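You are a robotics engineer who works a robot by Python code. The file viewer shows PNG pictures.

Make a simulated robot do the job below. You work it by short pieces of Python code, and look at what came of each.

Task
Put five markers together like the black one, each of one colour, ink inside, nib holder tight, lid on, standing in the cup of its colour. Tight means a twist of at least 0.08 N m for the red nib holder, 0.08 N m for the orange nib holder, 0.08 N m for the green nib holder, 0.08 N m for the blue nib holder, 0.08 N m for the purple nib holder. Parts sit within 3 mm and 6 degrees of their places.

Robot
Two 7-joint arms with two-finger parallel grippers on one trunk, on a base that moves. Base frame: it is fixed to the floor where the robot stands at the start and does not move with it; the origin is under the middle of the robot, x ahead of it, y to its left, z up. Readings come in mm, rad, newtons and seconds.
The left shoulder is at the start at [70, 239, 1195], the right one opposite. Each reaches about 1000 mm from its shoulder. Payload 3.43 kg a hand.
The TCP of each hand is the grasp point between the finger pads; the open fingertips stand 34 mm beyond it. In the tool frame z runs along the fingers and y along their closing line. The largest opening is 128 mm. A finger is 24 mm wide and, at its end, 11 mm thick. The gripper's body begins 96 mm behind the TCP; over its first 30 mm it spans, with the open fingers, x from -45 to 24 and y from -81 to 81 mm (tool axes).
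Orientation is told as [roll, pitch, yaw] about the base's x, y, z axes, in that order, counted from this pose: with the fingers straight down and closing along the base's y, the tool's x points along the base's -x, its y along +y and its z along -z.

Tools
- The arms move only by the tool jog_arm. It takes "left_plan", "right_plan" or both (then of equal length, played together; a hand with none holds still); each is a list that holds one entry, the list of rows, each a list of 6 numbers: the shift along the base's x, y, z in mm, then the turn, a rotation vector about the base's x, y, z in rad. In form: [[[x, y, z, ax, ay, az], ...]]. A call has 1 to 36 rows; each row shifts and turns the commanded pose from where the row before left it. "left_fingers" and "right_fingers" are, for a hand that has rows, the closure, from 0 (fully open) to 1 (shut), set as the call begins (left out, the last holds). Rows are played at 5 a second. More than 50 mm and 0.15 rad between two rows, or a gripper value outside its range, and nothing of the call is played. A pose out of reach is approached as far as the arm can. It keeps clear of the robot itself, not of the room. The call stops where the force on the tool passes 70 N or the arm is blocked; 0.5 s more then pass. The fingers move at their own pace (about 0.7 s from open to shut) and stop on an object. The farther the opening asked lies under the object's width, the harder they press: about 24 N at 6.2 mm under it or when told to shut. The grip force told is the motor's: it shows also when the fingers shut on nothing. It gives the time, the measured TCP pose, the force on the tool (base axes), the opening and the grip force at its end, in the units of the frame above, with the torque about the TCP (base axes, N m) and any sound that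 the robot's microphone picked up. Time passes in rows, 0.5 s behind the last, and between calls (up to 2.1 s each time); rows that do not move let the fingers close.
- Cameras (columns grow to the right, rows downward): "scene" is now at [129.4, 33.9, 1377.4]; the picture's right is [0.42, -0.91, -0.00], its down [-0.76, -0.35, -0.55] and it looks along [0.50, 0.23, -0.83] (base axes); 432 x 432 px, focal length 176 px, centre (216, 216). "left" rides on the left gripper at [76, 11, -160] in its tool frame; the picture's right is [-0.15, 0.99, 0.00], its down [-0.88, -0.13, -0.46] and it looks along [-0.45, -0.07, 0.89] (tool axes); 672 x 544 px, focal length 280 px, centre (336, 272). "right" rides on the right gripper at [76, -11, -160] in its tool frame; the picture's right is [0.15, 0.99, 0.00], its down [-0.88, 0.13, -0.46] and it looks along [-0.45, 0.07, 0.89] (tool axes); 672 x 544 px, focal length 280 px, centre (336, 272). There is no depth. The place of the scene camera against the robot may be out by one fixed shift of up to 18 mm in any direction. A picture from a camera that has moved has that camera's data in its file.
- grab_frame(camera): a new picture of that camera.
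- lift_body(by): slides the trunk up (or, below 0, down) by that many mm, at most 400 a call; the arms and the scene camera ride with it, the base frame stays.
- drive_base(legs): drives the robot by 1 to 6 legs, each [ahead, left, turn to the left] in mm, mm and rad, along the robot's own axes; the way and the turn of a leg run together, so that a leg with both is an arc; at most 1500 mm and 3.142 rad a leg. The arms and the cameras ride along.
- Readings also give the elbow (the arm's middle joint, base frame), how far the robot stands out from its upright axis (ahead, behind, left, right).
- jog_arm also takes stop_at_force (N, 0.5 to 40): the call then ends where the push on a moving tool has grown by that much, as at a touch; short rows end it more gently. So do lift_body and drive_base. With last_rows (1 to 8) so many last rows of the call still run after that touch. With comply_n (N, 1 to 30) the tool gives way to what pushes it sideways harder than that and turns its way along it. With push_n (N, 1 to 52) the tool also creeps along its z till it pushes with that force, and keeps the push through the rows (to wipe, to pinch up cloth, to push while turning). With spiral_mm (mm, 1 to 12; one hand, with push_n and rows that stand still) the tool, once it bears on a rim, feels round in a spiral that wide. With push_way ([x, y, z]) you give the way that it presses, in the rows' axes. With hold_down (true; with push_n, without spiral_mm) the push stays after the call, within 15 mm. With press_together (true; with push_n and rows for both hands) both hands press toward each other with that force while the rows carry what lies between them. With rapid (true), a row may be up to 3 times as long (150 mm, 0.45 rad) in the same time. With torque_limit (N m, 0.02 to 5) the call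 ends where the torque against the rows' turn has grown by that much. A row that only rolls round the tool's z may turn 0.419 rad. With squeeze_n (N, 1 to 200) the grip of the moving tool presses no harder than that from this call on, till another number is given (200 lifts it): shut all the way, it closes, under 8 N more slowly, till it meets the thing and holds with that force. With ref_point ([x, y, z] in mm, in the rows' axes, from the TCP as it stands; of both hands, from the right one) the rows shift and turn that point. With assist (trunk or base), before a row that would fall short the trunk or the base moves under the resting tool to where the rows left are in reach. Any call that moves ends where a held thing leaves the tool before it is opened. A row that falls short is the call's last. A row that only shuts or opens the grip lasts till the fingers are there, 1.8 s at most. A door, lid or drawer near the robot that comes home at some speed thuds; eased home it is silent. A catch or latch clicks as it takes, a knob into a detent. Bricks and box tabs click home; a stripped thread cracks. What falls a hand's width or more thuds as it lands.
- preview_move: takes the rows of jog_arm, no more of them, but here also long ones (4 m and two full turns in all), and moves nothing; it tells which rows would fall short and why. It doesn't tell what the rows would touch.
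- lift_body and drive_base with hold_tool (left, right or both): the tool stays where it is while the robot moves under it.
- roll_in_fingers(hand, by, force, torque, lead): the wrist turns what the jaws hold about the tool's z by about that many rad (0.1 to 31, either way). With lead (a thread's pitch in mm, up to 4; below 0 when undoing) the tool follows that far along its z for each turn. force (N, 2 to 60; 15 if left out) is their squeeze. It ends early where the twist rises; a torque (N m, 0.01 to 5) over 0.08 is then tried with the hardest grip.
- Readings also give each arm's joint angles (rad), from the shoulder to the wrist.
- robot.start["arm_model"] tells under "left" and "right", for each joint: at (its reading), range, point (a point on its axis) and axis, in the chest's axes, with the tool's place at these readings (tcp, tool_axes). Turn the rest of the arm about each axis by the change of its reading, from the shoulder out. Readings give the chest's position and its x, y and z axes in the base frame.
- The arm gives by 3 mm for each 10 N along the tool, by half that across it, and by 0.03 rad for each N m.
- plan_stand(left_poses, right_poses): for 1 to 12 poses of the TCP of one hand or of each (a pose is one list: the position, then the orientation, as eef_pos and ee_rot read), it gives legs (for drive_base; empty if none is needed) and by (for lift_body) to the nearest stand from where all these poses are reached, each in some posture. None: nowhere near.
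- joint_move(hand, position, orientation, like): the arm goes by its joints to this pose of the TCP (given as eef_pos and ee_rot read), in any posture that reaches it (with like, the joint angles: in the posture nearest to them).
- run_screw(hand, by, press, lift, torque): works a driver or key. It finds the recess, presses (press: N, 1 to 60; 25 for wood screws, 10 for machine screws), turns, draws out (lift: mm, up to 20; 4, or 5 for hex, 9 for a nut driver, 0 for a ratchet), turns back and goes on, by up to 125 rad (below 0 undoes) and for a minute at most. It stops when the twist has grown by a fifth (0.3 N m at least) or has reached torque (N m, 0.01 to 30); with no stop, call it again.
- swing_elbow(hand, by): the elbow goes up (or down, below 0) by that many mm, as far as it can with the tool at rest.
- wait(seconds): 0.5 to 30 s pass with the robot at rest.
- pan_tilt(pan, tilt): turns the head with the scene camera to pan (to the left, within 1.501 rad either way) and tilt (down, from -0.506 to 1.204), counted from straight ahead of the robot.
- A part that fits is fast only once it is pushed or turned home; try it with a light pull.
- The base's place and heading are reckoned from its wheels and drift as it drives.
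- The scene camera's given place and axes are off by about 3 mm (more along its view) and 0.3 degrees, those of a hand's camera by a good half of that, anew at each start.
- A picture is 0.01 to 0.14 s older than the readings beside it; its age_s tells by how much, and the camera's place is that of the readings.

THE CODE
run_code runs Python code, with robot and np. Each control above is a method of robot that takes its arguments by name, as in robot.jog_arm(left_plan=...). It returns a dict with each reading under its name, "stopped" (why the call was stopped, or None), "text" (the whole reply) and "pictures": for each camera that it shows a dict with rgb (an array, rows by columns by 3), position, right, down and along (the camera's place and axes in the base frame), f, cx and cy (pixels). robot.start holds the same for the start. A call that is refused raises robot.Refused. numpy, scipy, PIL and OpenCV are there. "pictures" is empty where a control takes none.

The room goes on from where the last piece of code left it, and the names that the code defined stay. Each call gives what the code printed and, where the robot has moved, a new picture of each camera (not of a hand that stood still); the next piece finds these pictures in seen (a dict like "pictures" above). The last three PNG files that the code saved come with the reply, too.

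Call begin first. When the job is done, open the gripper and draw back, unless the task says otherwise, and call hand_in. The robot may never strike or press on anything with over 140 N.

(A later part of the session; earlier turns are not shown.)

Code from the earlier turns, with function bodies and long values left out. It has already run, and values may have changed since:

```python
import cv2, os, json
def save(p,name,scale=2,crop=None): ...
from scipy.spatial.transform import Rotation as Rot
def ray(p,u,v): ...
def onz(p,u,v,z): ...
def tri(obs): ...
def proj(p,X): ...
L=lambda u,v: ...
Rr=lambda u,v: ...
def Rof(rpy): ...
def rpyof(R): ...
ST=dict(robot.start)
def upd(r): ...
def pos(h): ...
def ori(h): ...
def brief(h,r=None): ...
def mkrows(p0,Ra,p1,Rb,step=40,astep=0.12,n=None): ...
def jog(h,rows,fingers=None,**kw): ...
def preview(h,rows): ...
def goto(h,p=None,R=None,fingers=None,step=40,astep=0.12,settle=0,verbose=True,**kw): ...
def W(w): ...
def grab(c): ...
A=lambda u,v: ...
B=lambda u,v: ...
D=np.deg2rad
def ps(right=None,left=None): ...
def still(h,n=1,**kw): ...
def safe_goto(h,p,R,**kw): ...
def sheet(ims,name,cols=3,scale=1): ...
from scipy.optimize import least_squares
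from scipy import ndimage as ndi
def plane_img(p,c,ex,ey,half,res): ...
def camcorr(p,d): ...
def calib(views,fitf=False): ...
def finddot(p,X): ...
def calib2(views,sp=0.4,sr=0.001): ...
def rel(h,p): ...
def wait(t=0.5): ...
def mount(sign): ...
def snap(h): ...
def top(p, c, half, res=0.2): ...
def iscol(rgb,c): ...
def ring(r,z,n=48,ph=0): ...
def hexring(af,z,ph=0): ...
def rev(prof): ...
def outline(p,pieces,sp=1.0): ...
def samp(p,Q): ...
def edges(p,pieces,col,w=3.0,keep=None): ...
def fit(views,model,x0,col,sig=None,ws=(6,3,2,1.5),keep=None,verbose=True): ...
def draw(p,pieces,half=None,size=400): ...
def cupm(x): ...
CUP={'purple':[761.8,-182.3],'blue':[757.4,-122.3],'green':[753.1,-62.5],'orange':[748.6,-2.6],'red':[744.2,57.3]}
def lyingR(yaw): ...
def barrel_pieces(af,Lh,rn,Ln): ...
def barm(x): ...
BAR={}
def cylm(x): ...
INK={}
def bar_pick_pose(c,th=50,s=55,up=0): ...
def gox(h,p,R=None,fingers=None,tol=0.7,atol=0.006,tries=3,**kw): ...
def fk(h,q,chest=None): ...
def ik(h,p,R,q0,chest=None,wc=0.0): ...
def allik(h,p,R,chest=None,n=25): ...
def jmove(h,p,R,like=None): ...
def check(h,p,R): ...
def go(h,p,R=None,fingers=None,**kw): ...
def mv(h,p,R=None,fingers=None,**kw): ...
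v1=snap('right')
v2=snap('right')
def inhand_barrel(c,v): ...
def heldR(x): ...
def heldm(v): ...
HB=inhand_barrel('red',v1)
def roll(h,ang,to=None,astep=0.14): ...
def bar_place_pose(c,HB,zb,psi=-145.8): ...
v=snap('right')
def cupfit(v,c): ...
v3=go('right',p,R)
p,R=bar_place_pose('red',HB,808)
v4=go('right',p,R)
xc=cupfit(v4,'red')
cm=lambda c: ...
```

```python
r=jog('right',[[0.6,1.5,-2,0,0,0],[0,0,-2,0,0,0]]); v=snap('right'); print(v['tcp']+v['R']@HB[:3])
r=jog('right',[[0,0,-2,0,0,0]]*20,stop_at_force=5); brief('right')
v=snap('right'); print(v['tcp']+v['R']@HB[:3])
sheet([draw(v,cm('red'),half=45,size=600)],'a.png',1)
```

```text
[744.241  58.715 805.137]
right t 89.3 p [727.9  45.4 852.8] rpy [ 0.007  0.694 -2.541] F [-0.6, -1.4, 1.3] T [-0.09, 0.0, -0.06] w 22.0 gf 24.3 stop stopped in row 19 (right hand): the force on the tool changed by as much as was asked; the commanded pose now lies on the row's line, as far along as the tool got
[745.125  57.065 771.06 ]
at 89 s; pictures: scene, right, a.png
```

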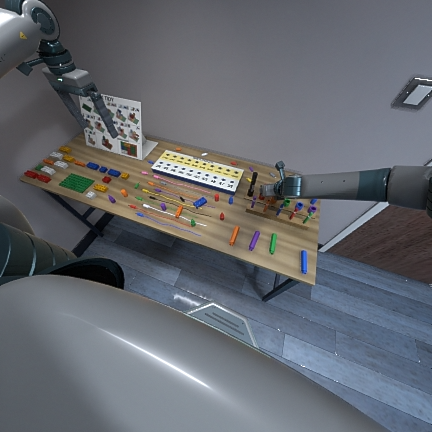

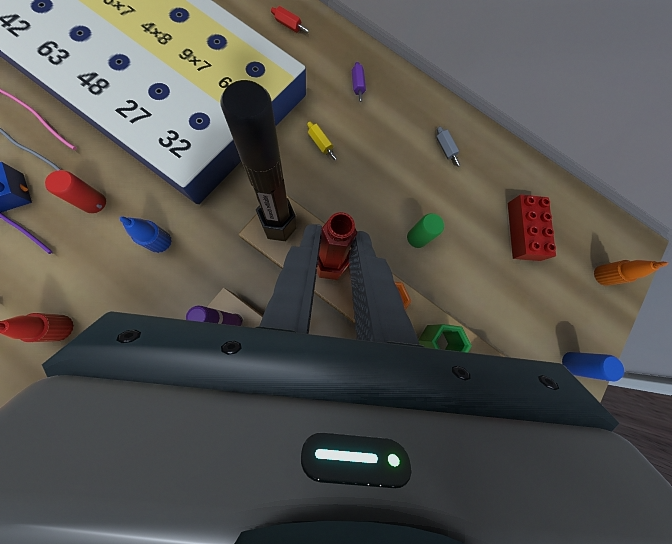

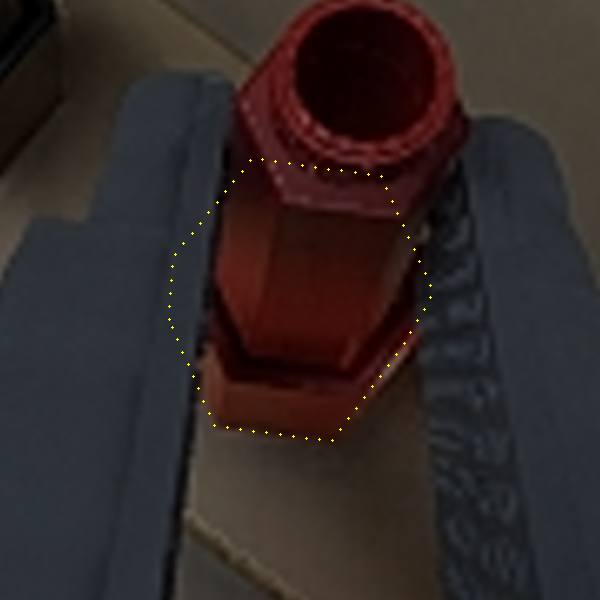

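```python
def release_up(h,w=34,up=90):
    still(h,4,fingers=W(w)); 
    jog(h,[[0,0,5,0,0,0],[0,0,15,0,0,0]]+[[0,0,(up-20)/3,0,0,0]]*3); brief(h)
def to_barrel(c):
    mv('right',[600,-80,985],Rof([0,D(50),np.pi]),verbose=False)
    roll('right',np.pi,[560,np.clip(BAR[c][1],-125,60),960])
    p,R=bar_pick_pose(c,up=90); mv('right',p,R,W(42),verbose=False)
    p,R=bar_pick_pose(c,up=35); v=go('right',p,R,tol=1.5,atol=0.012)
    x=fit([v],barm,[*BAR[c][:2],771.2,BAR[c][3],19.5,84,7.9,9.8],c,sig=[.5,3,.5,.05,.2,.2,.2,.2]); print(x[:4]-BAR[c][:4])
    sheet([draw(v,barm(x),size=400)],'a.png',1)
    return x
release_up('right',34,120)
vr=snap('right')
x=to_barrel('orange')
```

```text
right t 92.1 p [727.2  47.8 973. ] rpy [ 0.008  0.702 -2.545] F [0.2, 0.1, -0.5] T [0.02, -0.02, 0.03] w 34.3 gf 0.1 stop None
  at [453.49  100.887 826.394] err [-0.762  0.343  0.853] aerr [-1.864  1.341  3.751] w 41.9 F [-0.8, -0.1, 0.1] stop None
orange [533.582 106.923 770.891   0.074  19.535  83.949   7.87    9.504] n [190] med 0.19
[ 0.033 -0.329  0.021 -0.   ]
at 103 s; pictures: scene, right, a.png
```

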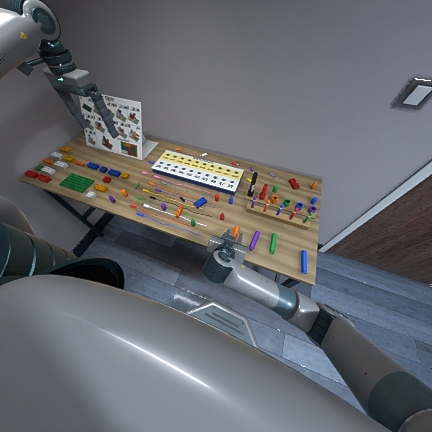

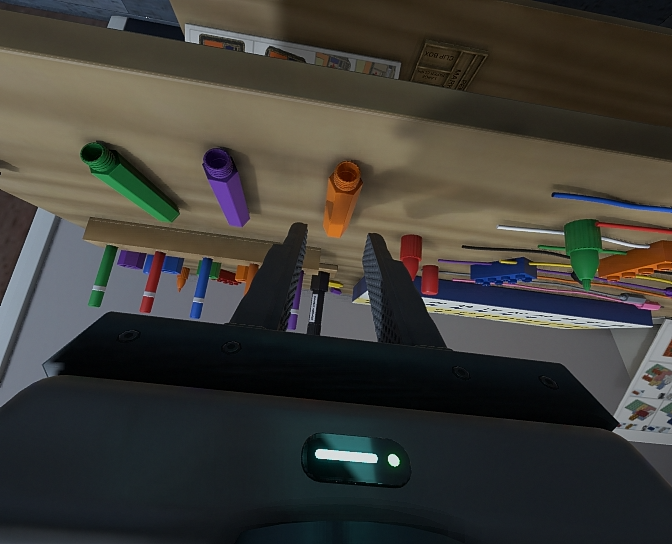

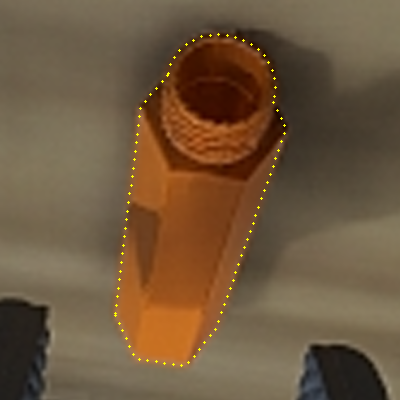

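```python
def pick_barrel(c):
    global HB,v1,v2
    p,R=bar_pick_pose(c,up=6); v=go('right',p,R,tol=1.2,atol=0.012,tries=1)
    p,R=bar_pick_pose(c,up=0.5); e=p-v['tcp']
    r=jog('right',[np.r_[e/3,0,0,0]]*3,stop_at_force=4); brief('right')
    still('right',2,fingers=W(28)); still('right',5,fingers=1.0,squeeze_n=24); brief('right')
    v1=snap('right')
    jog('right',[[0,0,5,0,0,0],[0,0,10,0,0,0],[0,0,25,0,0,0],[0,0,30,0,0,0],[0]*6]); brief('right')
    v2=snap('right'); HB=inhand_barrel(c,v1); print('HB',HB)
    x=fit([v2],heldm(v2),HB,c,sig=[1,1,1,.02,.1])
    assert 21<ST['right_grip_width']<23 and np.linalg.norm((x-HB)[:3])<2.5
def hover_barrel(c):
    global v4
    mv('right',[560,np.clip(BAR[c][1],-125,60),960],verbose=False)
    roll('right',-np.pi,[600,-80,985])
    p,R=bar_place_pose(c,HB,890); mv('right',p,R,verbose=False)
    p,R=bar_place_pose(c,HB,810); v4=go('right',p,R,tol=1.2,atol=0.01,tries=2)
    print('bottom off',v4['tcp']+v4['R']@HB[:3]-[*CUP[c],801.5])
    sheet([draw(v4,heldm(v4)(HB),half=45,size=500),draw(v4,cm(c),half=45,size=500)],'a.png',2)
BAR['orange'][:4]=x[:4]
pick_barrel('orange'); hover_barrel('orange')
```

```text
at [451.578 100.936 796.756] err [ 1.181 -0.02   1.491] aerr [ 2.326 -0.273 -2.796] w 41.9 F [0.7, 0.4, -0.1] stop None
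right t 104.9 p [454.  101.7 793.4] rpy [-0.001 -0.873  0.077] F [-0.5, 0.4, 0.1] T [-0.03, 0.03, -0.04] w 41.9 gf 0.0 stop None
right t 107.1 p [454.3 101.6 793.5] rpy [-0.006 -0.872  0.081] F [-0.5, -0.2, 0.4] T [0.01, 0.0, 0.02] w 22.1 gf 24.4 stop None
right t 108.5 p [453.6 102.2 863.7] rpy [-0.006 -0.872  0.081] F [0.6, 0.5, -0.5] T [-0.04, 0.01, 0.0] w 22.1 gf 24.3 stop None
HB [-34.124   0.     75.705   0.699   0.   ]
orange [-33.145  -0.153  75.008   0.694   0.019] n [104] med 0.24
  at [729.983 -15.81  890.251] err [-0.061  0.517 -0.341] aerr [-2.24  -2.69  -0.021] w 22.1 F [0.7, 0.2, 0.1] stop None
bottom off [-0.154 -0.337  8.819]
at 118 s; pictures: scene, right, a.png
```

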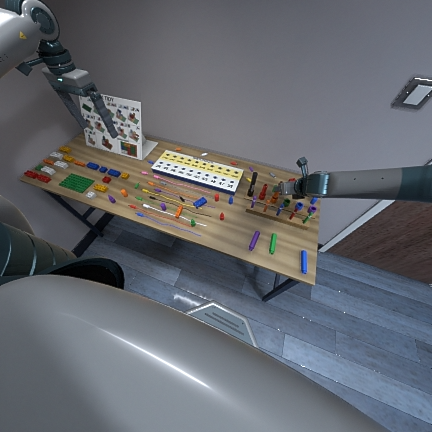

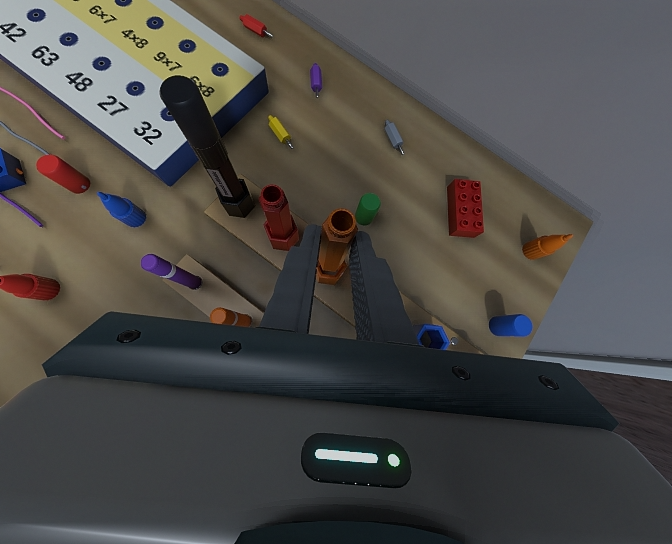

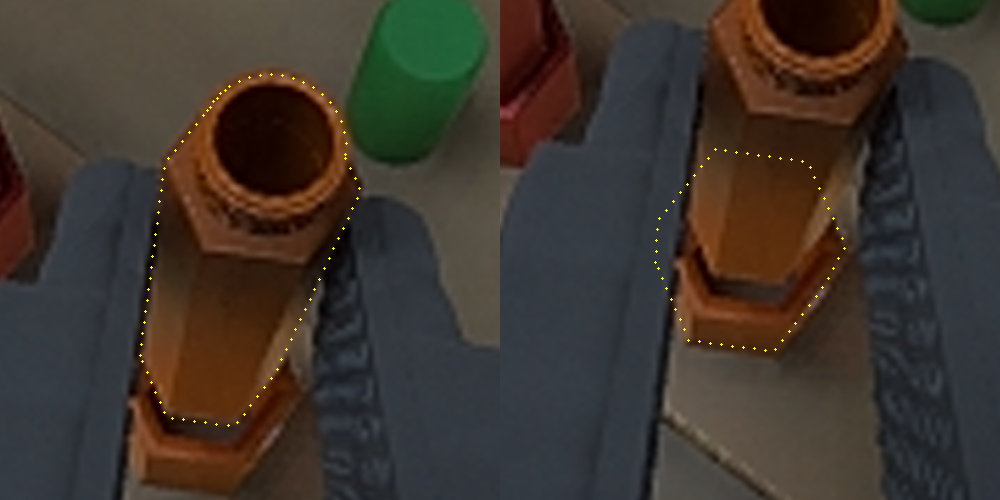

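```python
def seat_barrel(c):
    r=jog('right',[[0,0,-2,0,0,0]]*23,stop_at_force=5); brief('right')
    v=snap('right'); b=v['tcp']+v['R']@HB[:3]; print('bottom',b,b[:2]-CUP[c])
    assert b[2]<773.5
    release_up('right',34,120)
seat_barrel('orange')
x=to_barrel('green'); assert np.abs(x[:2]-BAR['green'][:2]).max()<3; BAR['green'][:4]=x[:4]
pick_barrel('green'); hover_barrel('green')
```

```text
right t 123.0 p [729.8 -15.3 850.9] rpy [ 0.004  0.701 -2.543] F [1.3, -0.9, 1.6] T [-0.04, -0.03, -0.03] w 22.1 gf 24.3 stop stopped in row 23 (right hand): the force on the tool changed by as much as was asked; the commanded pose now lies on the row's line, as far along as the tool got
bottom [748.581  -2.347 770.84 ] [-0.019  0.253]
right t 125.8 p [728.8 -15.4 970.6] rpy [-0.005  0.7   -2.548] F [-0.3, 0.7, 0.5] T [-0.01, 0.02, 0.0] w 34.2 gf 0.0 stop None
  at [488.58  -66.333 827.104] err [-1.044  1.034  0.144] aerr [-1.24  -0.282  0.59 ] w 41.9 F [0.0, 0.4, 0.4] stop None
green [567.882 -57.763 771.003   0.12   16.925  84.033   8.862   9.795] n [157] med 0.81
[-0.116 -2.165  1.031 -0.   ]
  at [487.622 -67.588 796.909] err [-0.204  0.13   1.339] aerr [-1.638 -0.3    0.078] w 41.9 F [0.0, 0.3, 0.1] stop None
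right t 137.2 p [488.2 -67.1 793.6] rpy [-0.001 -0.872  0.121] F [-0.6, -0.1, 0.2] T [-0.01, 0.01, 0.0] w 41.9 gf 0.1 stop None
right t 139.3 p [486.9 -67.8 793.4] rpy [-0.004 -0.868  0.126] F [0.2, 0.6, -1.1] T [0.03, 0.01, 0.0] w 22.2 gf 23.4 stop None
right t 140.8 p [487.9 -68.9 865.8] rpy [-0.004 -0.868  0.126] F [0.1, -0.2, -0.1] T [0.01, 0.03, 0.0] w 22.2 gf 23.1 stop None
HB [-34.673   0.     77.297   0.699   0.   ]
green [-34.337  -0.152  77.882   0.691   0.181] n [102] med 0.26
  at [735.173 -75.466 890.25 ] err [-1.247 -0.065  1.233] aerr [ -3.356 -10.215  -7.189] w 22.2 F [0.7, -0.3, -0.3] stop None
bottom off [0.319 0.473 7.12 ]
at 153 s; pictures: scene, right, a.png
```

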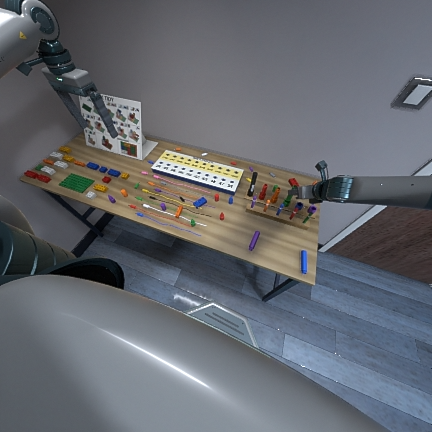

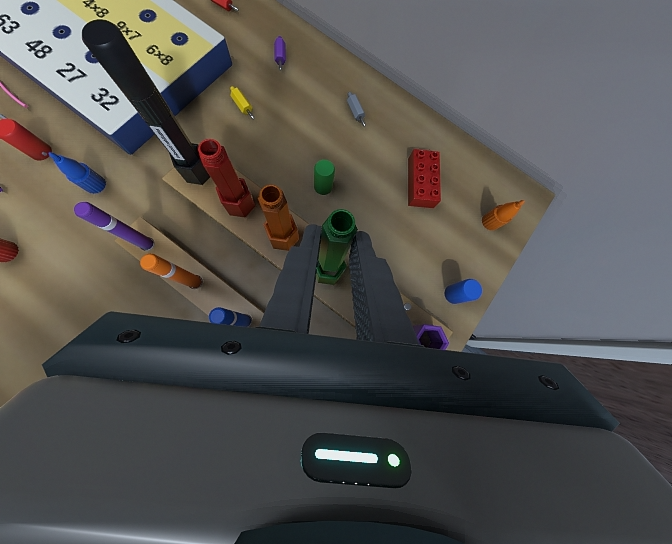

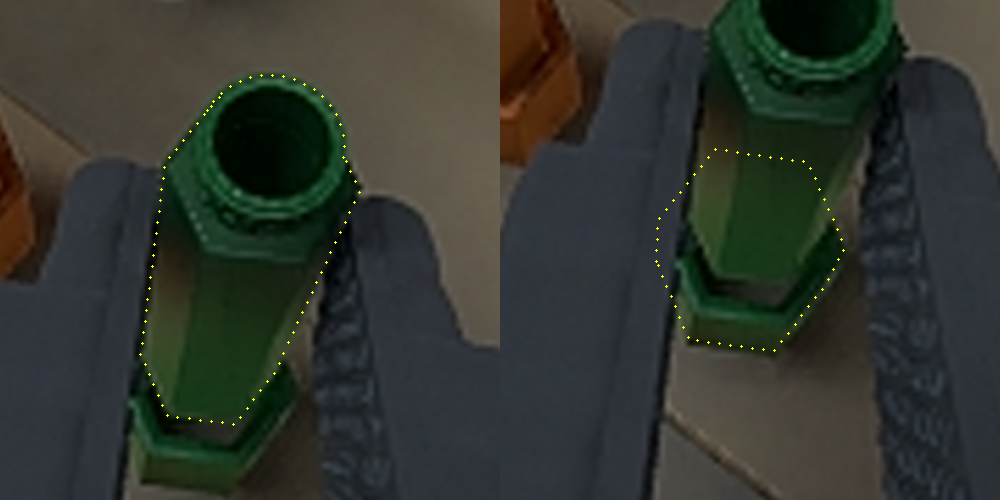

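```python
seat_barrel('green')
x=to_barrel('blue'); assert np.abs(x[:2]-BAR['blue'][:2]).max()<3
if abs(x[4]-19.5)<0.6: BAR['blue'][:4]=x[:4]
pick_barrel('blue'); hover_barrel('blue')
```

```text
right t 157.4 p [735.  -75.9 854.2] rpy [-0.005  0.698 -2.541] F [-1.6, -1.6, 0.3] T [-0.06, 0.03, -0.05] w 22.2 gf 23.9 stop stopped in row 21 (right hand): the force on the tool changed by as much as was asked; the commanded pose now lies on the row's line, as far along as the tool got
bottom [753.199 -62.428 772.382] [0.099 0.072]
right t 160.1 p [734.2 -78.4 971.7] rpy [-0.006  0.694 -2.541] F [1.1, 0.5, 0.3] T [0.0, 0.03, 0.04] w 34.2 gf 0.2 stop None
  at [ 462.775 -201.384  827.547] err [-0.831 -0.248 -0.3  ] aerr [-5.612  3.258 -1.076] w 42.1 F [0.0, -0.3, -0.3] stop None
blue [ 541.647 -187.983  770.258    0.172   18.674   84.014    7.928    9.777] n [142] med 0.36
[-0.073 -0.641 -1.756 -0.005]
  at [ 462.145 -202.181  799.035] err [-0.201  0.549 -0.788] aerr [4.295 4.983 0.471] w 42.1 F [0.2, -0.2, -0.7] stop None
right t 172.1 p [ 460.3 -201.5  791.8] rpy [-0.009 -0.877  0.186] F [-0.2, -0.2, 0.3] T [0.0, 0.02, -0.01] w 42.1 gf 0.1 stop None
right t 174.3 p [ 460.  -201.9  792.2] rpy [-0.013 -0.873  0.187] F [0.0, -0.6, -0.5] T [0.0, 0.04, -0.03] w 22.3 gf 24.8 stop None
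right t 175.8 p [ 461.3 -202.3  861.4] rpy [-0.013 -0.873  0.187] F [-1.0, -0.2, -0.8] T [-0.01, 0.01, -0.02] w 22.3 gf 23.4 stop None
HB [-36.177   0.     76.707   0.696   0.   ]
blue [-35.357   0.009  76.607   0.696   0.041] n [105] med 0.2
  at [ 739.112 -134.036  891.353] err [ 0.584 -0.295  0.711] aerr [ 2.227 -4.849  4.422] w 22.3 F [0.0, -0.2, -0.6] stop None
bottom off [-0.929  0.035  7.677]
at 187 s; pictures: scene, right, a.png
```

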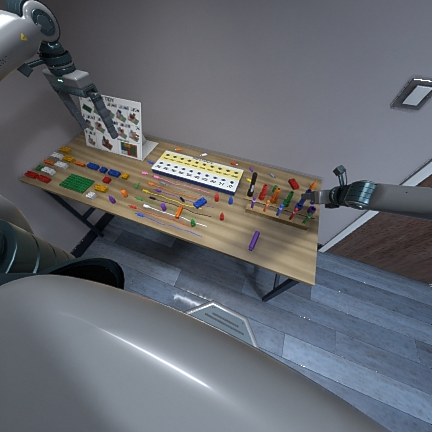

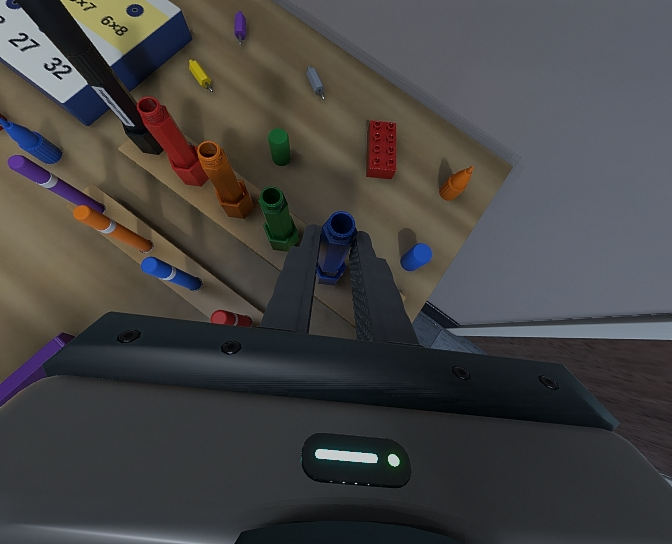

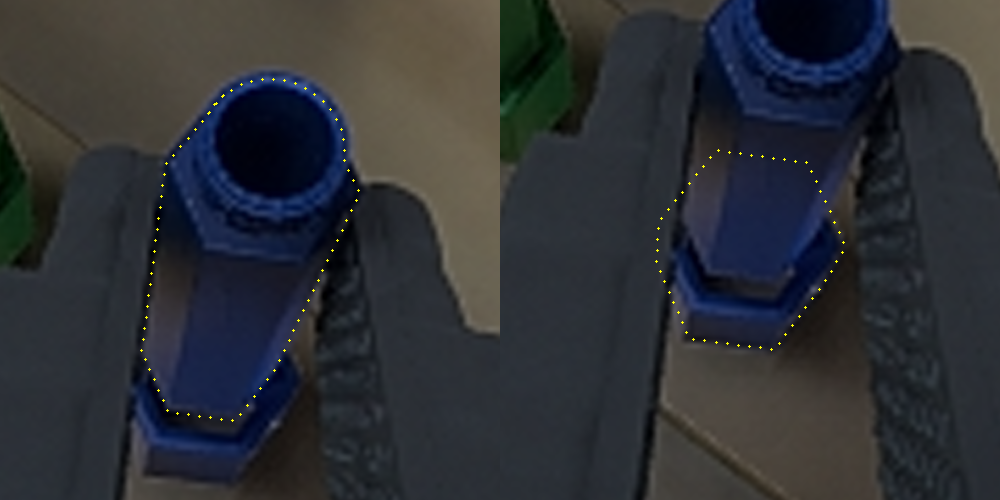

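```python
seat_barrel('blue')
x=to_barrel('purple'); assert np.abs(x[:2]-BAR['purple'][:2]).max()<3
if abs(x[4]-19.5)<0.6: BAR['purple'][:4]=x[:4]
pick_barrel('purple'); hover_barrel('purple')
```

```text
right t 192.4 p [ 740.4 -134.5  852.9] rpy [ 0.     0.691 -2.547] F [-1.9, -1.0, 0.5] T [-0.07, 0.03, -0.02] w 22.3 gf 24.1 stop stopped in row 23 (right hand): the force on the tool changed by as much as was asked; the commanded pose now lies on the row's line, as far along as the tool got
bottom [ 757.312 -122.495  771.01 ] [-0.088 -0.195]
right t 195.2 p [ 738.6 -136.2  973. ] rpy [ 0.001  0.698 -2.549] F [0.1, 0.3, 0.3] T [0.01, 0.0, -0.03] w 34.0 gf 0.1 stop None
  at [466.648  17.477 826.797] err [-0.703 -0.202  0.451] aerr [ 0.027 -0.709 -1.532] w 42.1 F [0.5, 0.4, 1.5] stop None
purple [547.082  14.184 771.01   -0.033  19.229  83.937   7.845   9.336] n [161] med 0.16
[ 0.136 -0.4   -0.123 -0.   ]
  at [465.844  16.948 799.471] err [ 0.237 -0.067 -1.224] aerr [1.139 0.185 8.918] w 42.1 F [0.3, 0.8, 0.1] stop None
right t 207.0 p [465.5  17.7 791. ] rpy [-0.004 -0.873 -0.038] F [0.5, 0.1, 0.6] T [-0.02, -0.03, -0.03] w 42.0 gf 0.0 stop None
right t 209.2 p [465.6  15.4 791.5] rpy [ 0.004 -0.866 -0.043] F [-1.7, -0.9, 3.0] T [-0.05, -0.01, -0.03] w 22.0 gf 23.9 stop None
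right t 210.5 p [466.3  17.1 859.5] rpy [ 0.007 -0.864 -0.046] F [-0.1, 0.9, -0.3] T [0.0, -0.02, -0.03] w 22.0 gf 24.0 stop None
HB [-36.444   0.     75.246   0.702   0.   ]
purple [-36.794  -0.09   75.334   0.699   0.044] n [96] med 0.2
  at [ 743.762 -193.586  891.825] err [ 0.851 -0.394 -0.842] aerr [4.736 2.129 3.929] w 22.0 F [-0.1, -0.4, -0.6] stop None
bottom off [-0.634 -0.057  9.325]
at 221 s; pictures: scene, right, a.png
```

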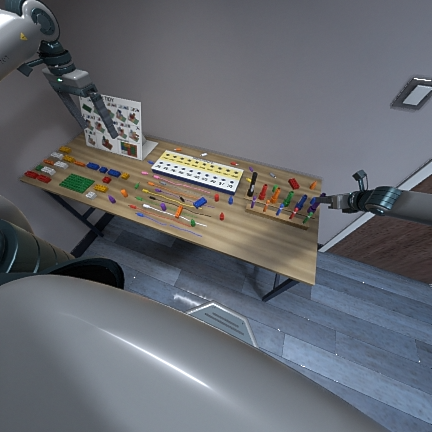

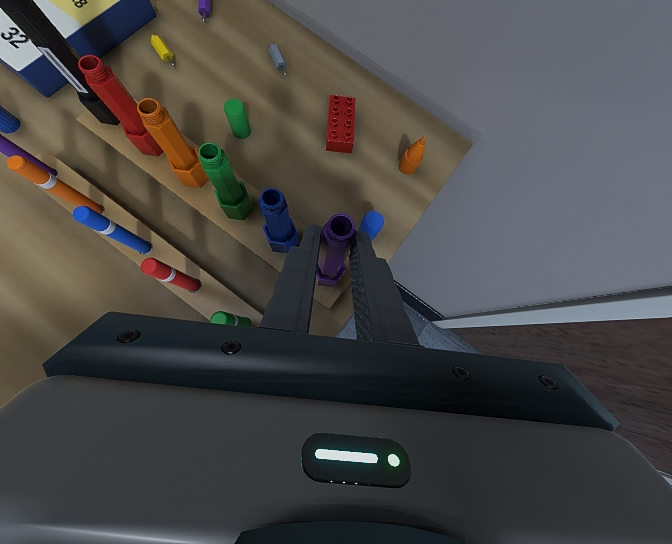

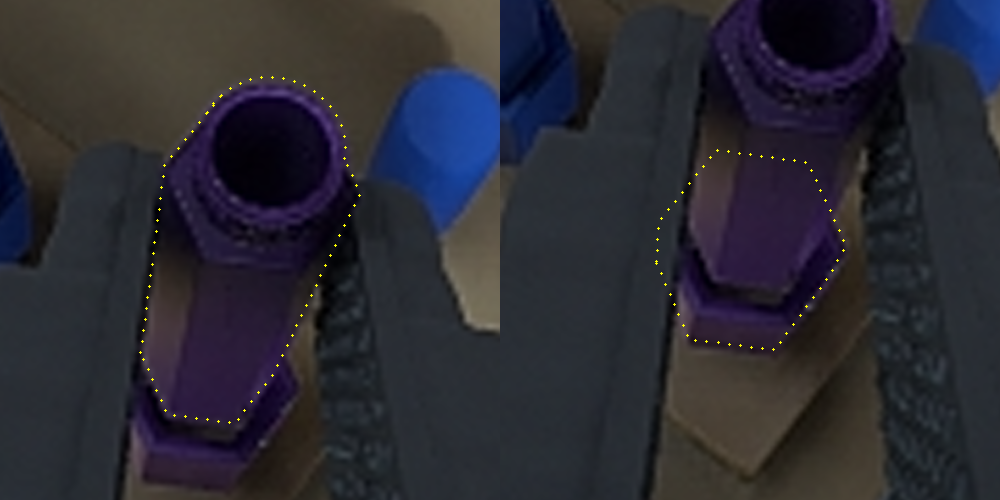

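```python
seat_barrel('purple')
mv('right',[700,-190,1020],Rof([0,D(15),D(-120)]))
print(ST['right_joint angles'])
mv('right',[640,-150,1030],Rof([0,0,D(-50)])); print(ST['right_joint angles'])
mv('right',[640,-150,1030],Rof([0,0,D(4)])); print(ST['right_joint angles'],ST['right_elbow'],ST['chest position'])
```

```text
right t 226.0 p [ 744.5 -193.7  855.4] rpy [ 0.007  0.703 -2.534] F [1.4, -0.4, 0.6] T [0.0, -0.07, -0.06] w 22.0 gf 23.5 stop stopped in row 22 (right hand): the force on the tool changed by as much as was asked; the commanded pose now lies on the row's line, as far along as the tool got
bottom [ 761.738 -182.273  773.428] [-0.062  0.027]
right t 228.8 p [ 743.7 -195.8  973.2] rpy [ 0.009  0.703 -2.534] F [0.1, -0.2, -0.5] T [0.04, -0.02, -0.02] w 34.2 gf 0.0 stop None
Traceback (most recent call last):
  File "code31", line 3, in <module>
    mv('right',[700,-190,1020],Rof([0,D(15),D(-120)]))
    ~~^^^^^^^^^^^^^^^^^^^^^^^^^^^^^^^^^^^^^^^^^^^^^^^^
  File "code20", line 10, in mv
    check(h,p,R); return goto(h,p,R,fingers,**kw)
    ~~~~~^^^^^^^
  File "code20", line 4, in check
    if 'every row' not in t: raise RuntimeError(t)
                             ^^^^^^^^^^^^^^^^^^^^^
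RuntimeError: right hand would fall short: row 3, 4, 5 (row 3: joint 7 at its end (1 is at the shoulder); short by 9.0 mm and 0.087 rad; another posture of the arm reaches the last pose; with assist the robot looks for a place from which the rows are in reach)
at 229 s; pictures: scene, right
```

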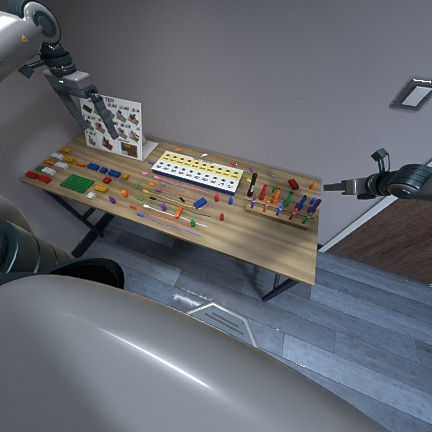

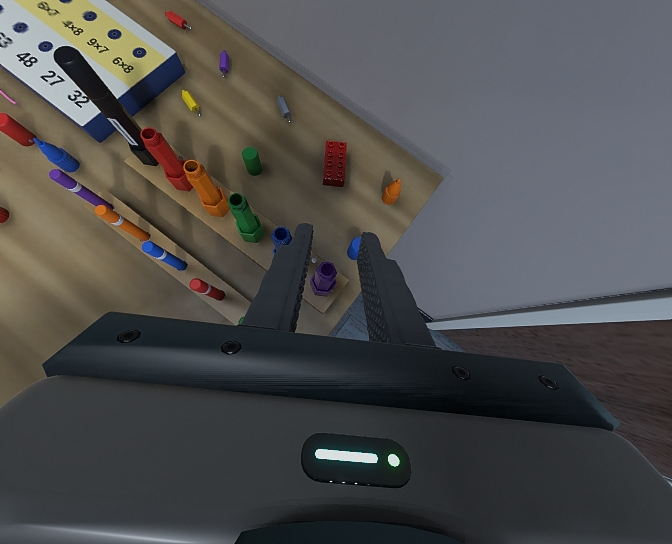

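```python
mv('right',[640,-220,1100]); print(ST['right_joint angles'])
pt=np.array([600,-220,1100.]);Rt=Rof([0,0,0])
q,e,m=ik('right',pt,Rt,np.array([1.53,0.6,-1.3,1.8,-1.4,1.8,-1.7]),wc=3); print(q,e,m)
jmove('right',pt,Rt,q)
print(ps(right=[[930,-168,800,0,0,0],[760,-183,1010,0,0,0],[744,57,1010,0,0,0],[827,-185,800,0,0,0],[549,191,800,0,0,0],[640,259,800,0,0,0]]))
```

```text
right t 230.4 p [ 640.3 -219.1 1101.7] rpy [ 0.01   0.705 -2.534] F [0.8, -0.1, -0.4] T [-0.02, 0.01, 0.01] w 34.2 gf 0.0 stop None
[1.983, 0.949, -2.136, 2.1, 1.169, -0.674, -2.379]
[ 1.812  0.714 -1.798  1.791 -1.406  1.466 -2.094] 0.00543963547775905 0.5406782298858048
right t 234.9 p [ 601.5 -219.2 1100.4] rpy [0.001 0.005 0.002] F [0.1, -0.7, -0.1] T [-0.01, 0.03, 0.01] w 34.2 gf 0.1 stop None
[1.792, 0.724, -1.752, 1.806, -1.414, 1.501, -2.08] [404.2, -499.4, 1356.1]
legs: [[300.0, 75.0, 0.0]]
by: 0.0
at 235 s; pictures: scene, right
```

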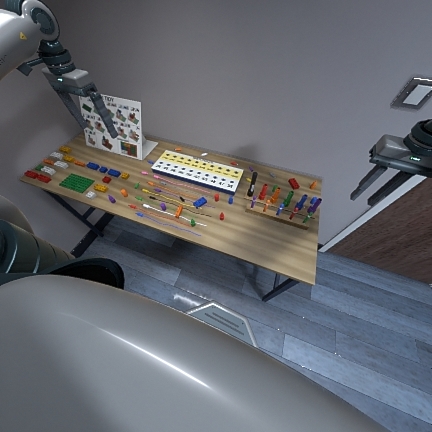

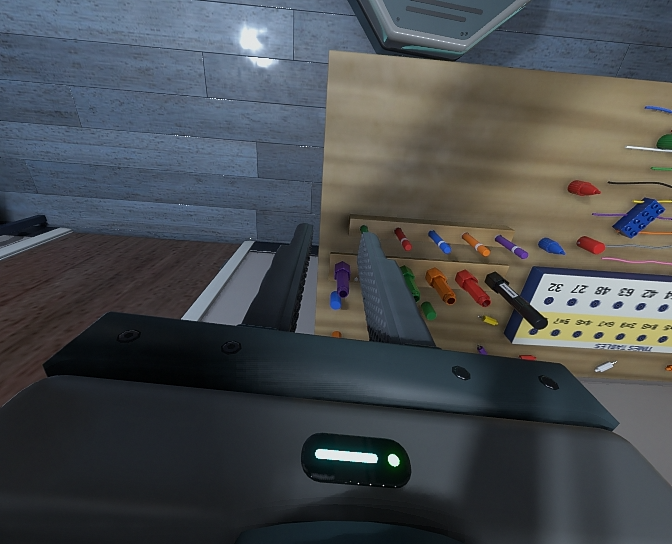

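```python
mv('left',[400,560,1160],Rof([0,0,D(40)]))
upd(robot.lift_body(by=-90))
r=upd(robot.drive_base(legs=[[120,0,0]])); print(r['text'])
```

```text
left t 236.7 p [ 399.   559.9 1162. ] rpy [-0.004 -0.005  0.703] F [1.1, 0.2, 0.1] T [0.0, 0.0, -0.02] w 128.1 gf 0.0 stop None
t: 240.6
left_eef_pos: [517.6, 558.2, 1071.7]
left_ee_rot: [-0.002, 0.0, 0.698]
left_wrist_force: [-0.3, -0.5, 0.8]
left_wrist_torque: [-0.02, -0.02, -0.01]
left_grip_width: 128.1
left_gripper_force: 0.0
left_joint angles: [1.672, 1.592, -1.349, 2.021, -1.429, 1.859, -1.993]
left_elbow: [211.8, 670.0, 1207.1]
right_eef_pos: [716.7, -221.5, 1010.9]
right_ee_rot: [0.0, -0.001, 0.001]
right_wrist_force: [-0.1, -0.3, -1.0]
right_wrist_torque: [0.0, 0.02, 0.02]
right_grip_width: 34.2
right_gripper_force: 0.0
right_joint angles: [1.789, 0.724, -1.751, 1.812, -1.422, 1.497, -2.075]
right_elbow: [521.5, -500.5, 1269.3]
trunk travel left (down, up): [-679.0, 261.0]
robot x, y, heading: [116.1, -0.8, -0.005]
stands out: [652.0, 299.0, 739.0, 575.0]
chest position: [120.8, 0.3, 1199.0]
chest axes: [[1.0, -0.0012, -0.0028], [0.0012, 1.0, -0.0011], [0.0028, 0.0011, 1.0]]
head pan, tilt: [0.436, 0.983]
at 241 s; pictures: scene, right, left
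```

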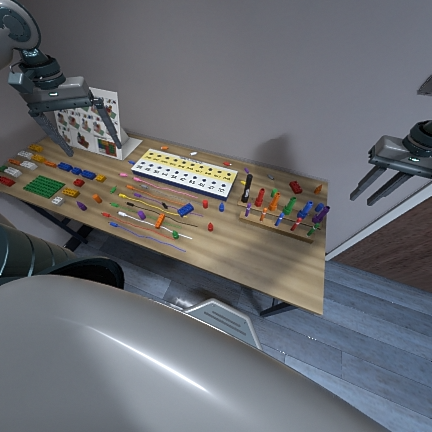

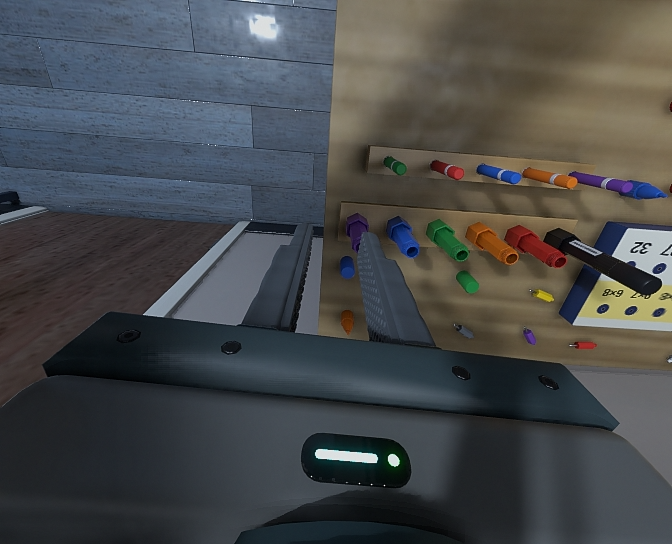

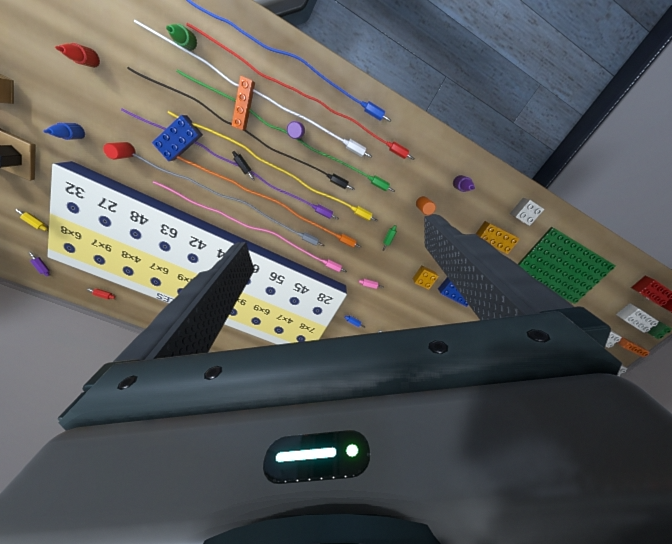

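```python
V2=[]
for p,rpy in [([740,-130,965],[0,0,4]),([730,0,970],[0,0,4]),([710,-20,970],[0,0,-86]),([720,-150,965],[0,0,-86]),([720,-130,965],[0,0,-176]),([710,0,970],[0,0,-176])]:
    mv('right',p,Rof(D(rpy)),fingers=0,settle=2,verbose=False); V2.append(snap('right'))
print(ST['right_joint angles'])
def standm(x,ph=0.073):  # x,y of the neck top, z of the top, lean x, lean y
    Rl=Rot.from_rotvec([-x[4],x[3],0]).as_matrix()@Rot.from_rotvec([0,0,ph]).as_matrix()
    return [(P-[0,0,94])@Rl.T+x[:3] for P in barrel_pieces(19.6,84,7.9,10)]
NECK={};ims=[]
for c in CUP:
    x=fit(V2,standm,[*CUP[c],864.7,0,0],c,sig=[3,3,2,.03,.03],keep=lambda P:P[2]>815); NECK[c]=x
    print('   ',x[:2]-CUP[c])
    ims+=[draw(p,standm(x),size=260) for p in V2]
sheet(ims,'a.png',6)
def inkm(x,L=77): 
    Rl=Rot.from_rotvec([-x[4],x[3],0]).as_matrix()
    return [P@Rl.T+x[:3] for P in rev([(6,-L),(6,-1.2),(4.8,0)])]
INK2={}
for c in INK:
    x=fit(V2,inkm,[*INK[c][:2],868,0,0],c,sig=[3,3,2,.03,.03],keep=lambda P:P[2]>795); INK2[c]=x; print('   ',x[:2]-INK[c][:2])
```

```text
[1.798, 0.25, -1.868, 1.66, -1.372, 1.311, 1.279]
purple [ 760.883 -183.442  867.249    0.027   -0.028] n [48, 75, 28, 58, 34, 63] med 0.59
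    [-0.917 -1.142]
blue [ 756.646 -124.074  865.958   -0.002   -0.049] n [57, 60, 60, 45, 47, 56] med 0.53
    [-0.754 -1.774]
green [753.671 -63.967 864.662   0.039   0.037] n [65, 36, 50, 54, 46, 23] med 0.55
    [ 0.571 -1.467]
orange [749.004  -4.157 865.192   0.003   0.003] n [33, 51, 51, 78, 44, 29] med 0.5
    [ 0.404 -1.557]
red [744.681  55.488 864.687   0.007  -0.02 ] n [55, 61, 54, 0, 77, 36] med 0.41
    [ 0.481 -1.812]
green [ 669.672 -160.662  867.981    0.002   -0.006] n [51, 127, 91, 65, 84, 4] med 0.26
    [-0.012 -2.129]
red [ 665.268 -100.594  867.998    0.001   -0.003] n [72, 92, 84, 71, 83, 69] med 0.27
    [-0.212 -1.958]
blue [660.921 -40.841 867.343  -0.     -0.002] n [96, 73, 76, 96, 37, 78] med 0.26
    [-0.28 -1.88]
orange [656.518  18.807 868.702  -0.003   0.003] n [119, 69, 47, 0, 67, 80] med 0.36
    [-0.254 -2.012]
purple [652.45   78.803 868.245   0.002  -0.007] n [141, 86, 87, 0, 114, 52] med 0.25
    [-0.025 -1.947]
at 253 s; pictures: scene, right, a.png
```

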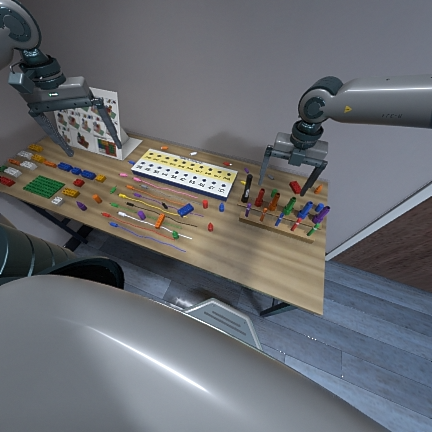

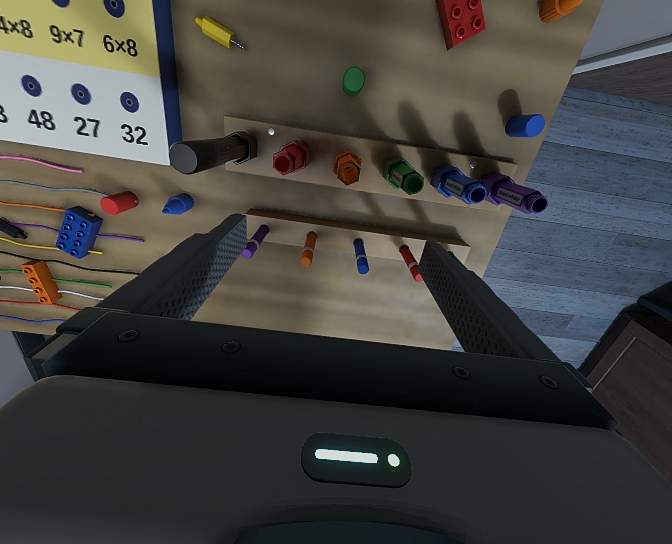

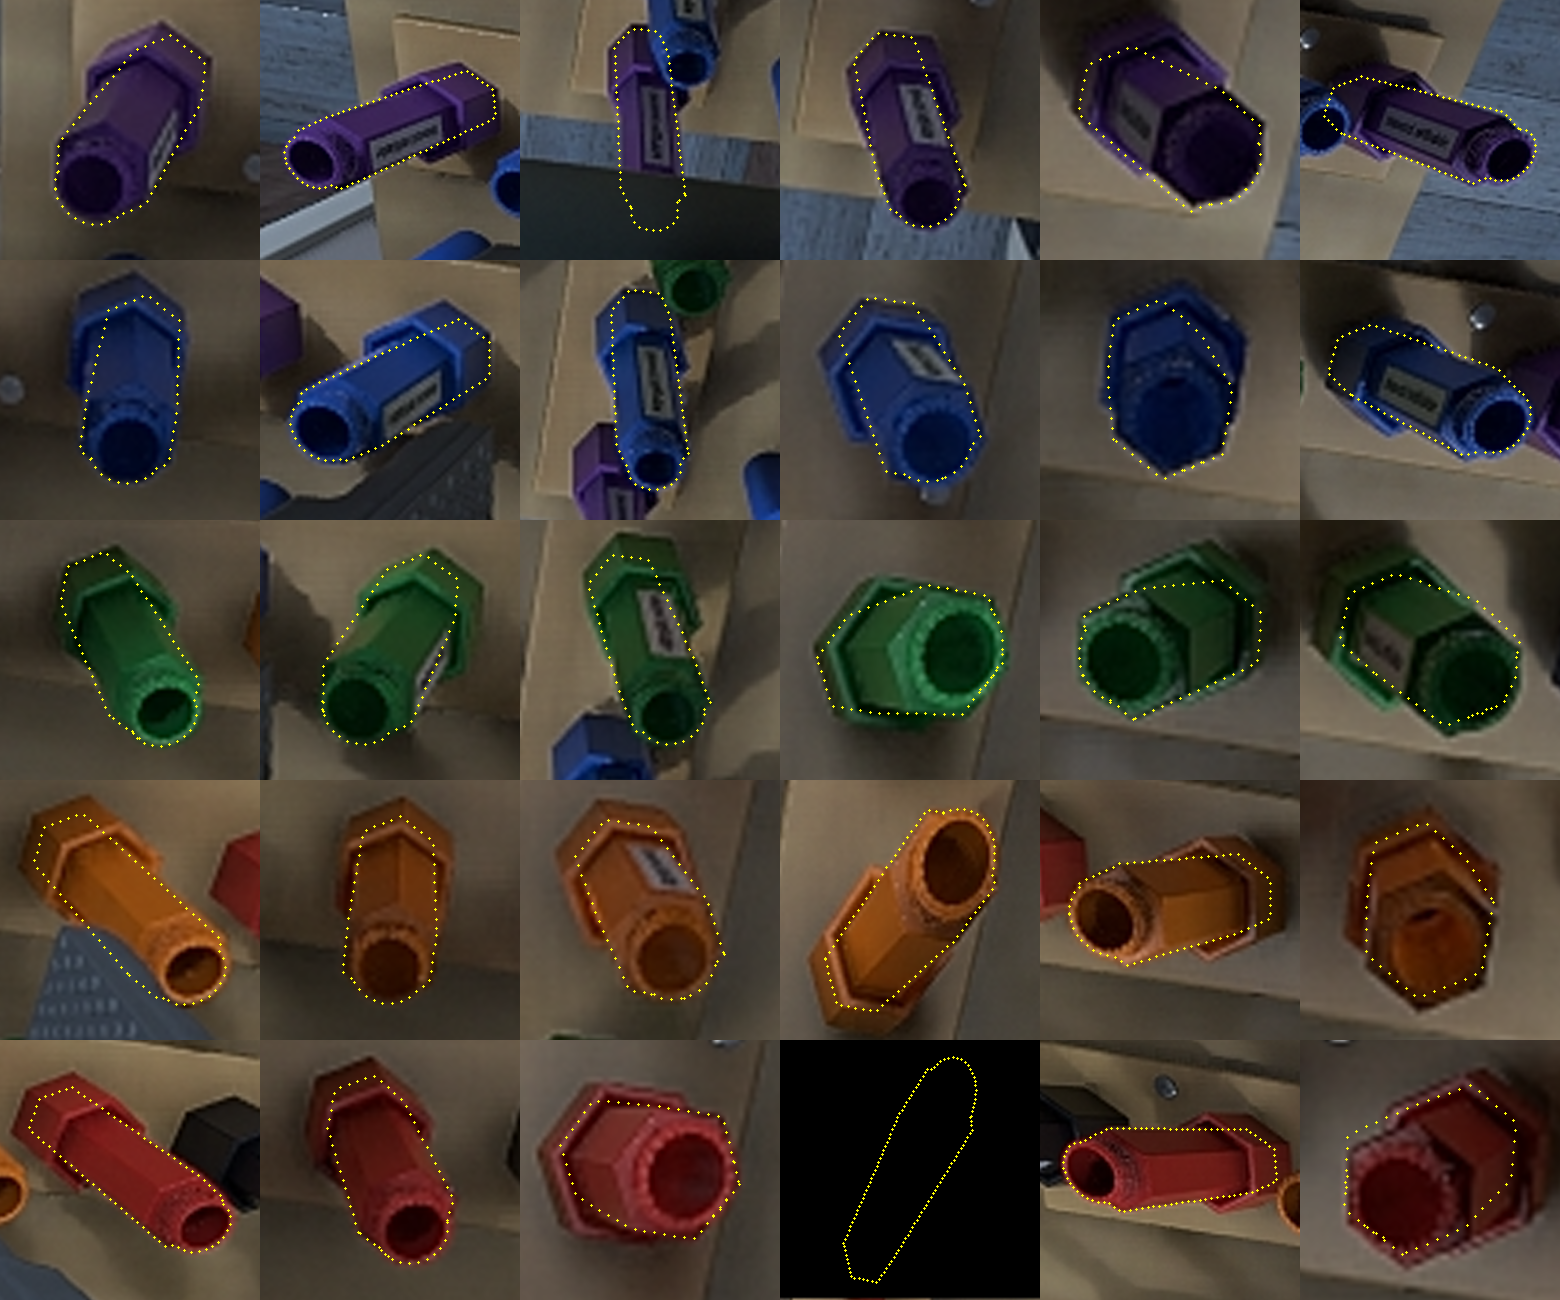

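```python
for c in CUP: CUP[c]=[CUP[c][0]-0.15,CUP[c][1]-2.0]
def bore(p,c0,z,r0=6.4):
    c=np.array(c0[:2],float); r=r0
    a=np.linspace(0,2*np.pi,48,endpoint=False); dirs=np.stack([np.cos(a),np.sin(a)],1)
    for w in (2.2,1.3,1.0):
        t=np.arange(-w,w+.01,0.1)
        P=c[None,None]+(r+t)[None,:,None]*dirs[:,None]
        X=np.concatenate([P,np.full(P.shape[:2]+(1,),z)],-1)
        g=samp(p,proj(p,X)).max(2); d=ndi.gaussian_filter1d(g,3,axis=1,order=1,mode='nearest')
        k=d.argmax(1); wt=np.clip(d.max(1),0,None); wt=np.minimum(wt/np.median(wt),1.3); Q=P[np.arange(48),k]
        s=least_squares(lambda x:np.r_[wt*(np.linalg.norm(Q-x[:2],axis=1)-x[2]),(x[2]-r0)*1.5],[*c,r],loss='soft_l1',f_scale=0.2); c=s.x[:2]; r=s.x[2]
    return np.r_[c,r,np.median(np.abs(s.fun))]
def topdraw(p,c,z,r,half=14,size=260):
    im=top(p,[c[0],c[1],z],half,2*half/(size-1))[:size,:size].copy(); im=cv2.resize(im,(size,size))
    im=np.clip(im*1.6,0,255).astype(np.uint8)
    for a in np.linspace(0,2*np.pi,24,endpoint=False): cv2.circle(im,(int(size/2+r*np.cos(a)*size/2/half),int(size/2+r*np.sin(a)*size/2/half)),1,(255,255,255),-1)
    return im
ims=[]
for c in CUP:
    obs=[]
    for p in V2:
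        b=bore(p,NECK[c],865); ims.append(topdraw(p,b,865,b[2]))
        if b[3]<0.2 and np.linalg.norm(b[:2]-NECK[c][:2])<2.5: obs.append((p,*proj(p,[b[0],b[1],865])))
        print(c,b[:2]-CUP[c],b[2:])
    x,e=tri(obs); print('=>',x,x[:2]-CUP[c],np.round(e,1)); NECK[c]=np.r_[x,0,0]
sheet(ims,'a.png',6)
```

```text
purple [-0.302 -0.218] [7.155 0.237]
purple [-0.105 -0.781] [6.376 0.091]
purple [0.97 1.36] [6.806 0.214]
purple [ 0.697 -1.553] [6.848 0.115]
purple [-0.845 -0.554] [7.162 0.256]
purple [-2.304 -1.471] [6.448 0.114]
=> [ 457.968  310.566 1638.059] [-303.682  494.866] [0.]
blue [0.436 1.136] [6.952 0.305]
blue [0.287 0.031] [6.389 0.104]
blue [ 0.067 -0.125] [6.257 0.214]
blue [ 0.882 -0.35 ] [6.494 0.107]
blue [-1.175  0.112] [7.732 0.294]
blue [-1.805 -0.897] [6.413 0.095]
=> [ 756.424 -123.273  868.905] [-0.826  1.027] [0.6 1.1 0.6]
green [-0.079  0.831] [6.417 0.108]
green [0.422 0.119] [6.609 0.115]
green [ 0.122 -0.06 ] [6.444 0.1  ]
green [ 1.022 -0.272] [6.491 0.103]
green [0.165 0.289] [6.507 0.103]
green [-0.133 -1.225] [7.611 0.183]
=> [753.056 -64.487 866.197] [0.106 0.013] [0.7 0.3 0.5 0.7 0.3 0.9]
orange [-0.125  1.115] [6.341 0.132]
orange [0.292 0.683] [6.441 0.127]
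orange [0.066 0.37 ] [6.488 0.098]
orange [1.044 0.282] [6.517 0.01 ]
orange [0.217 0.627] [6.436 0.114]
orange [-0.003  0.392] [4.809 0.144]
=> [748.644  -4.11  865.478] [0.194 0.49 ] [0.6 0.2 0.3 0.8 0.1 0.2]
red [0.332 1.035] [6.37  0.104]
red [0.602 0.783] [6.413 0.124]
red [0.396 0.26 ] [6.513 0.092]
code35:11: RuntimeWarning: invalid value encountered in divide
  k=d.argmax(1); wt=np.clip(d.max(1),0,None); wt=np.minimum(wt/np.median(wt),1.3); Q=P[np.arange(48),k]
Traceback (most recent call last):
  File "code35", line 23, in <module>
    b=bore(p,NECK[c],865); ims.append(topdraw(p,b,865,b[2]))
  File "code35", line 12, in bore
    s=least_squares(lambda x:np.r_[wt*(np.linalg.norm(Q-x[:2],axis=1)-x[2]),(x[2]-r0)*1.5],[*c,r],loss='soft_l1',f_scale=0.2); c=s.x[:2]; r=s.x[2]
ValueError: Residuals are not finite in the initial point.
at 253 s; pictures: none, as the robot has not moved
```

```python
V3=[]
for p,rpy in [([770,-100,920],[0,0,-176]),([770,-154,920],[0,0,-176]),([740,-154,920],[0,0,4])]:
    if abs(rpy[2]-4)<1: mv('right',[750,-154,960],Rof(D([0,0,-86])),verbose=False); mv('right',[740,-154,960],Rof(D(rpy)),verbose=False)
    else: mv('right',[p[0],p[1],960],Rof(D(rpy)),verbose=False)
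    mv('right',p,Rof(D(rpy)),fingers=0,settle=2,verbose=False); wait(); V3.append(snap('right'))
ims=[]
def inview(p,X,m=15):
    u=proj(p,X); return m<u[0]<672-m and m<u[1]<310
for c in ['purple','blue','green']:
    obs=[]
    for p in V3:
        b=bore(p,CUP[c],865); ims.append(topdraw(p,b,865,b[2]))
        if b[3]<0.2: obs.append((p,*proj(p,[b[0],b[1],865])))
        print(c,b[:2]-CUP[c],b[2:])
    if len(obs)>1: x,e=tri(obs); print('=>',x,x[:2]-CUP[c],np.round(e,1))
sheet(ims,'a.png',3)
```

```text
purple [ 1.504 -0.472] [6.725 0.28 ]
purple [-2.715 -0.33 ] [7.072 0.234]
purple [0.385 1.143] [6.518 0.109]
blue [-1.856 -0.09 ] [6.424 0.097]
blue [-1.863  1.085] [6.477 0.096]
blue [0.652 1.843] [6.406 0.113]
=> [ 756.658 -123.453  868.342] [-0.592  0.847] [0.3 0.1 0.3]
green [-1.868 -0.231] [6.449 0.098]
green [-1.343  1.475] [6.148 0.112]
green [ 0.217 -0.119] [6.829 0.212]
=> [754.391 -65.444 872.237] [ 1.441 -0.944] [0.2 0.2]
at 266 s; pictures: scene, right, a.png
```

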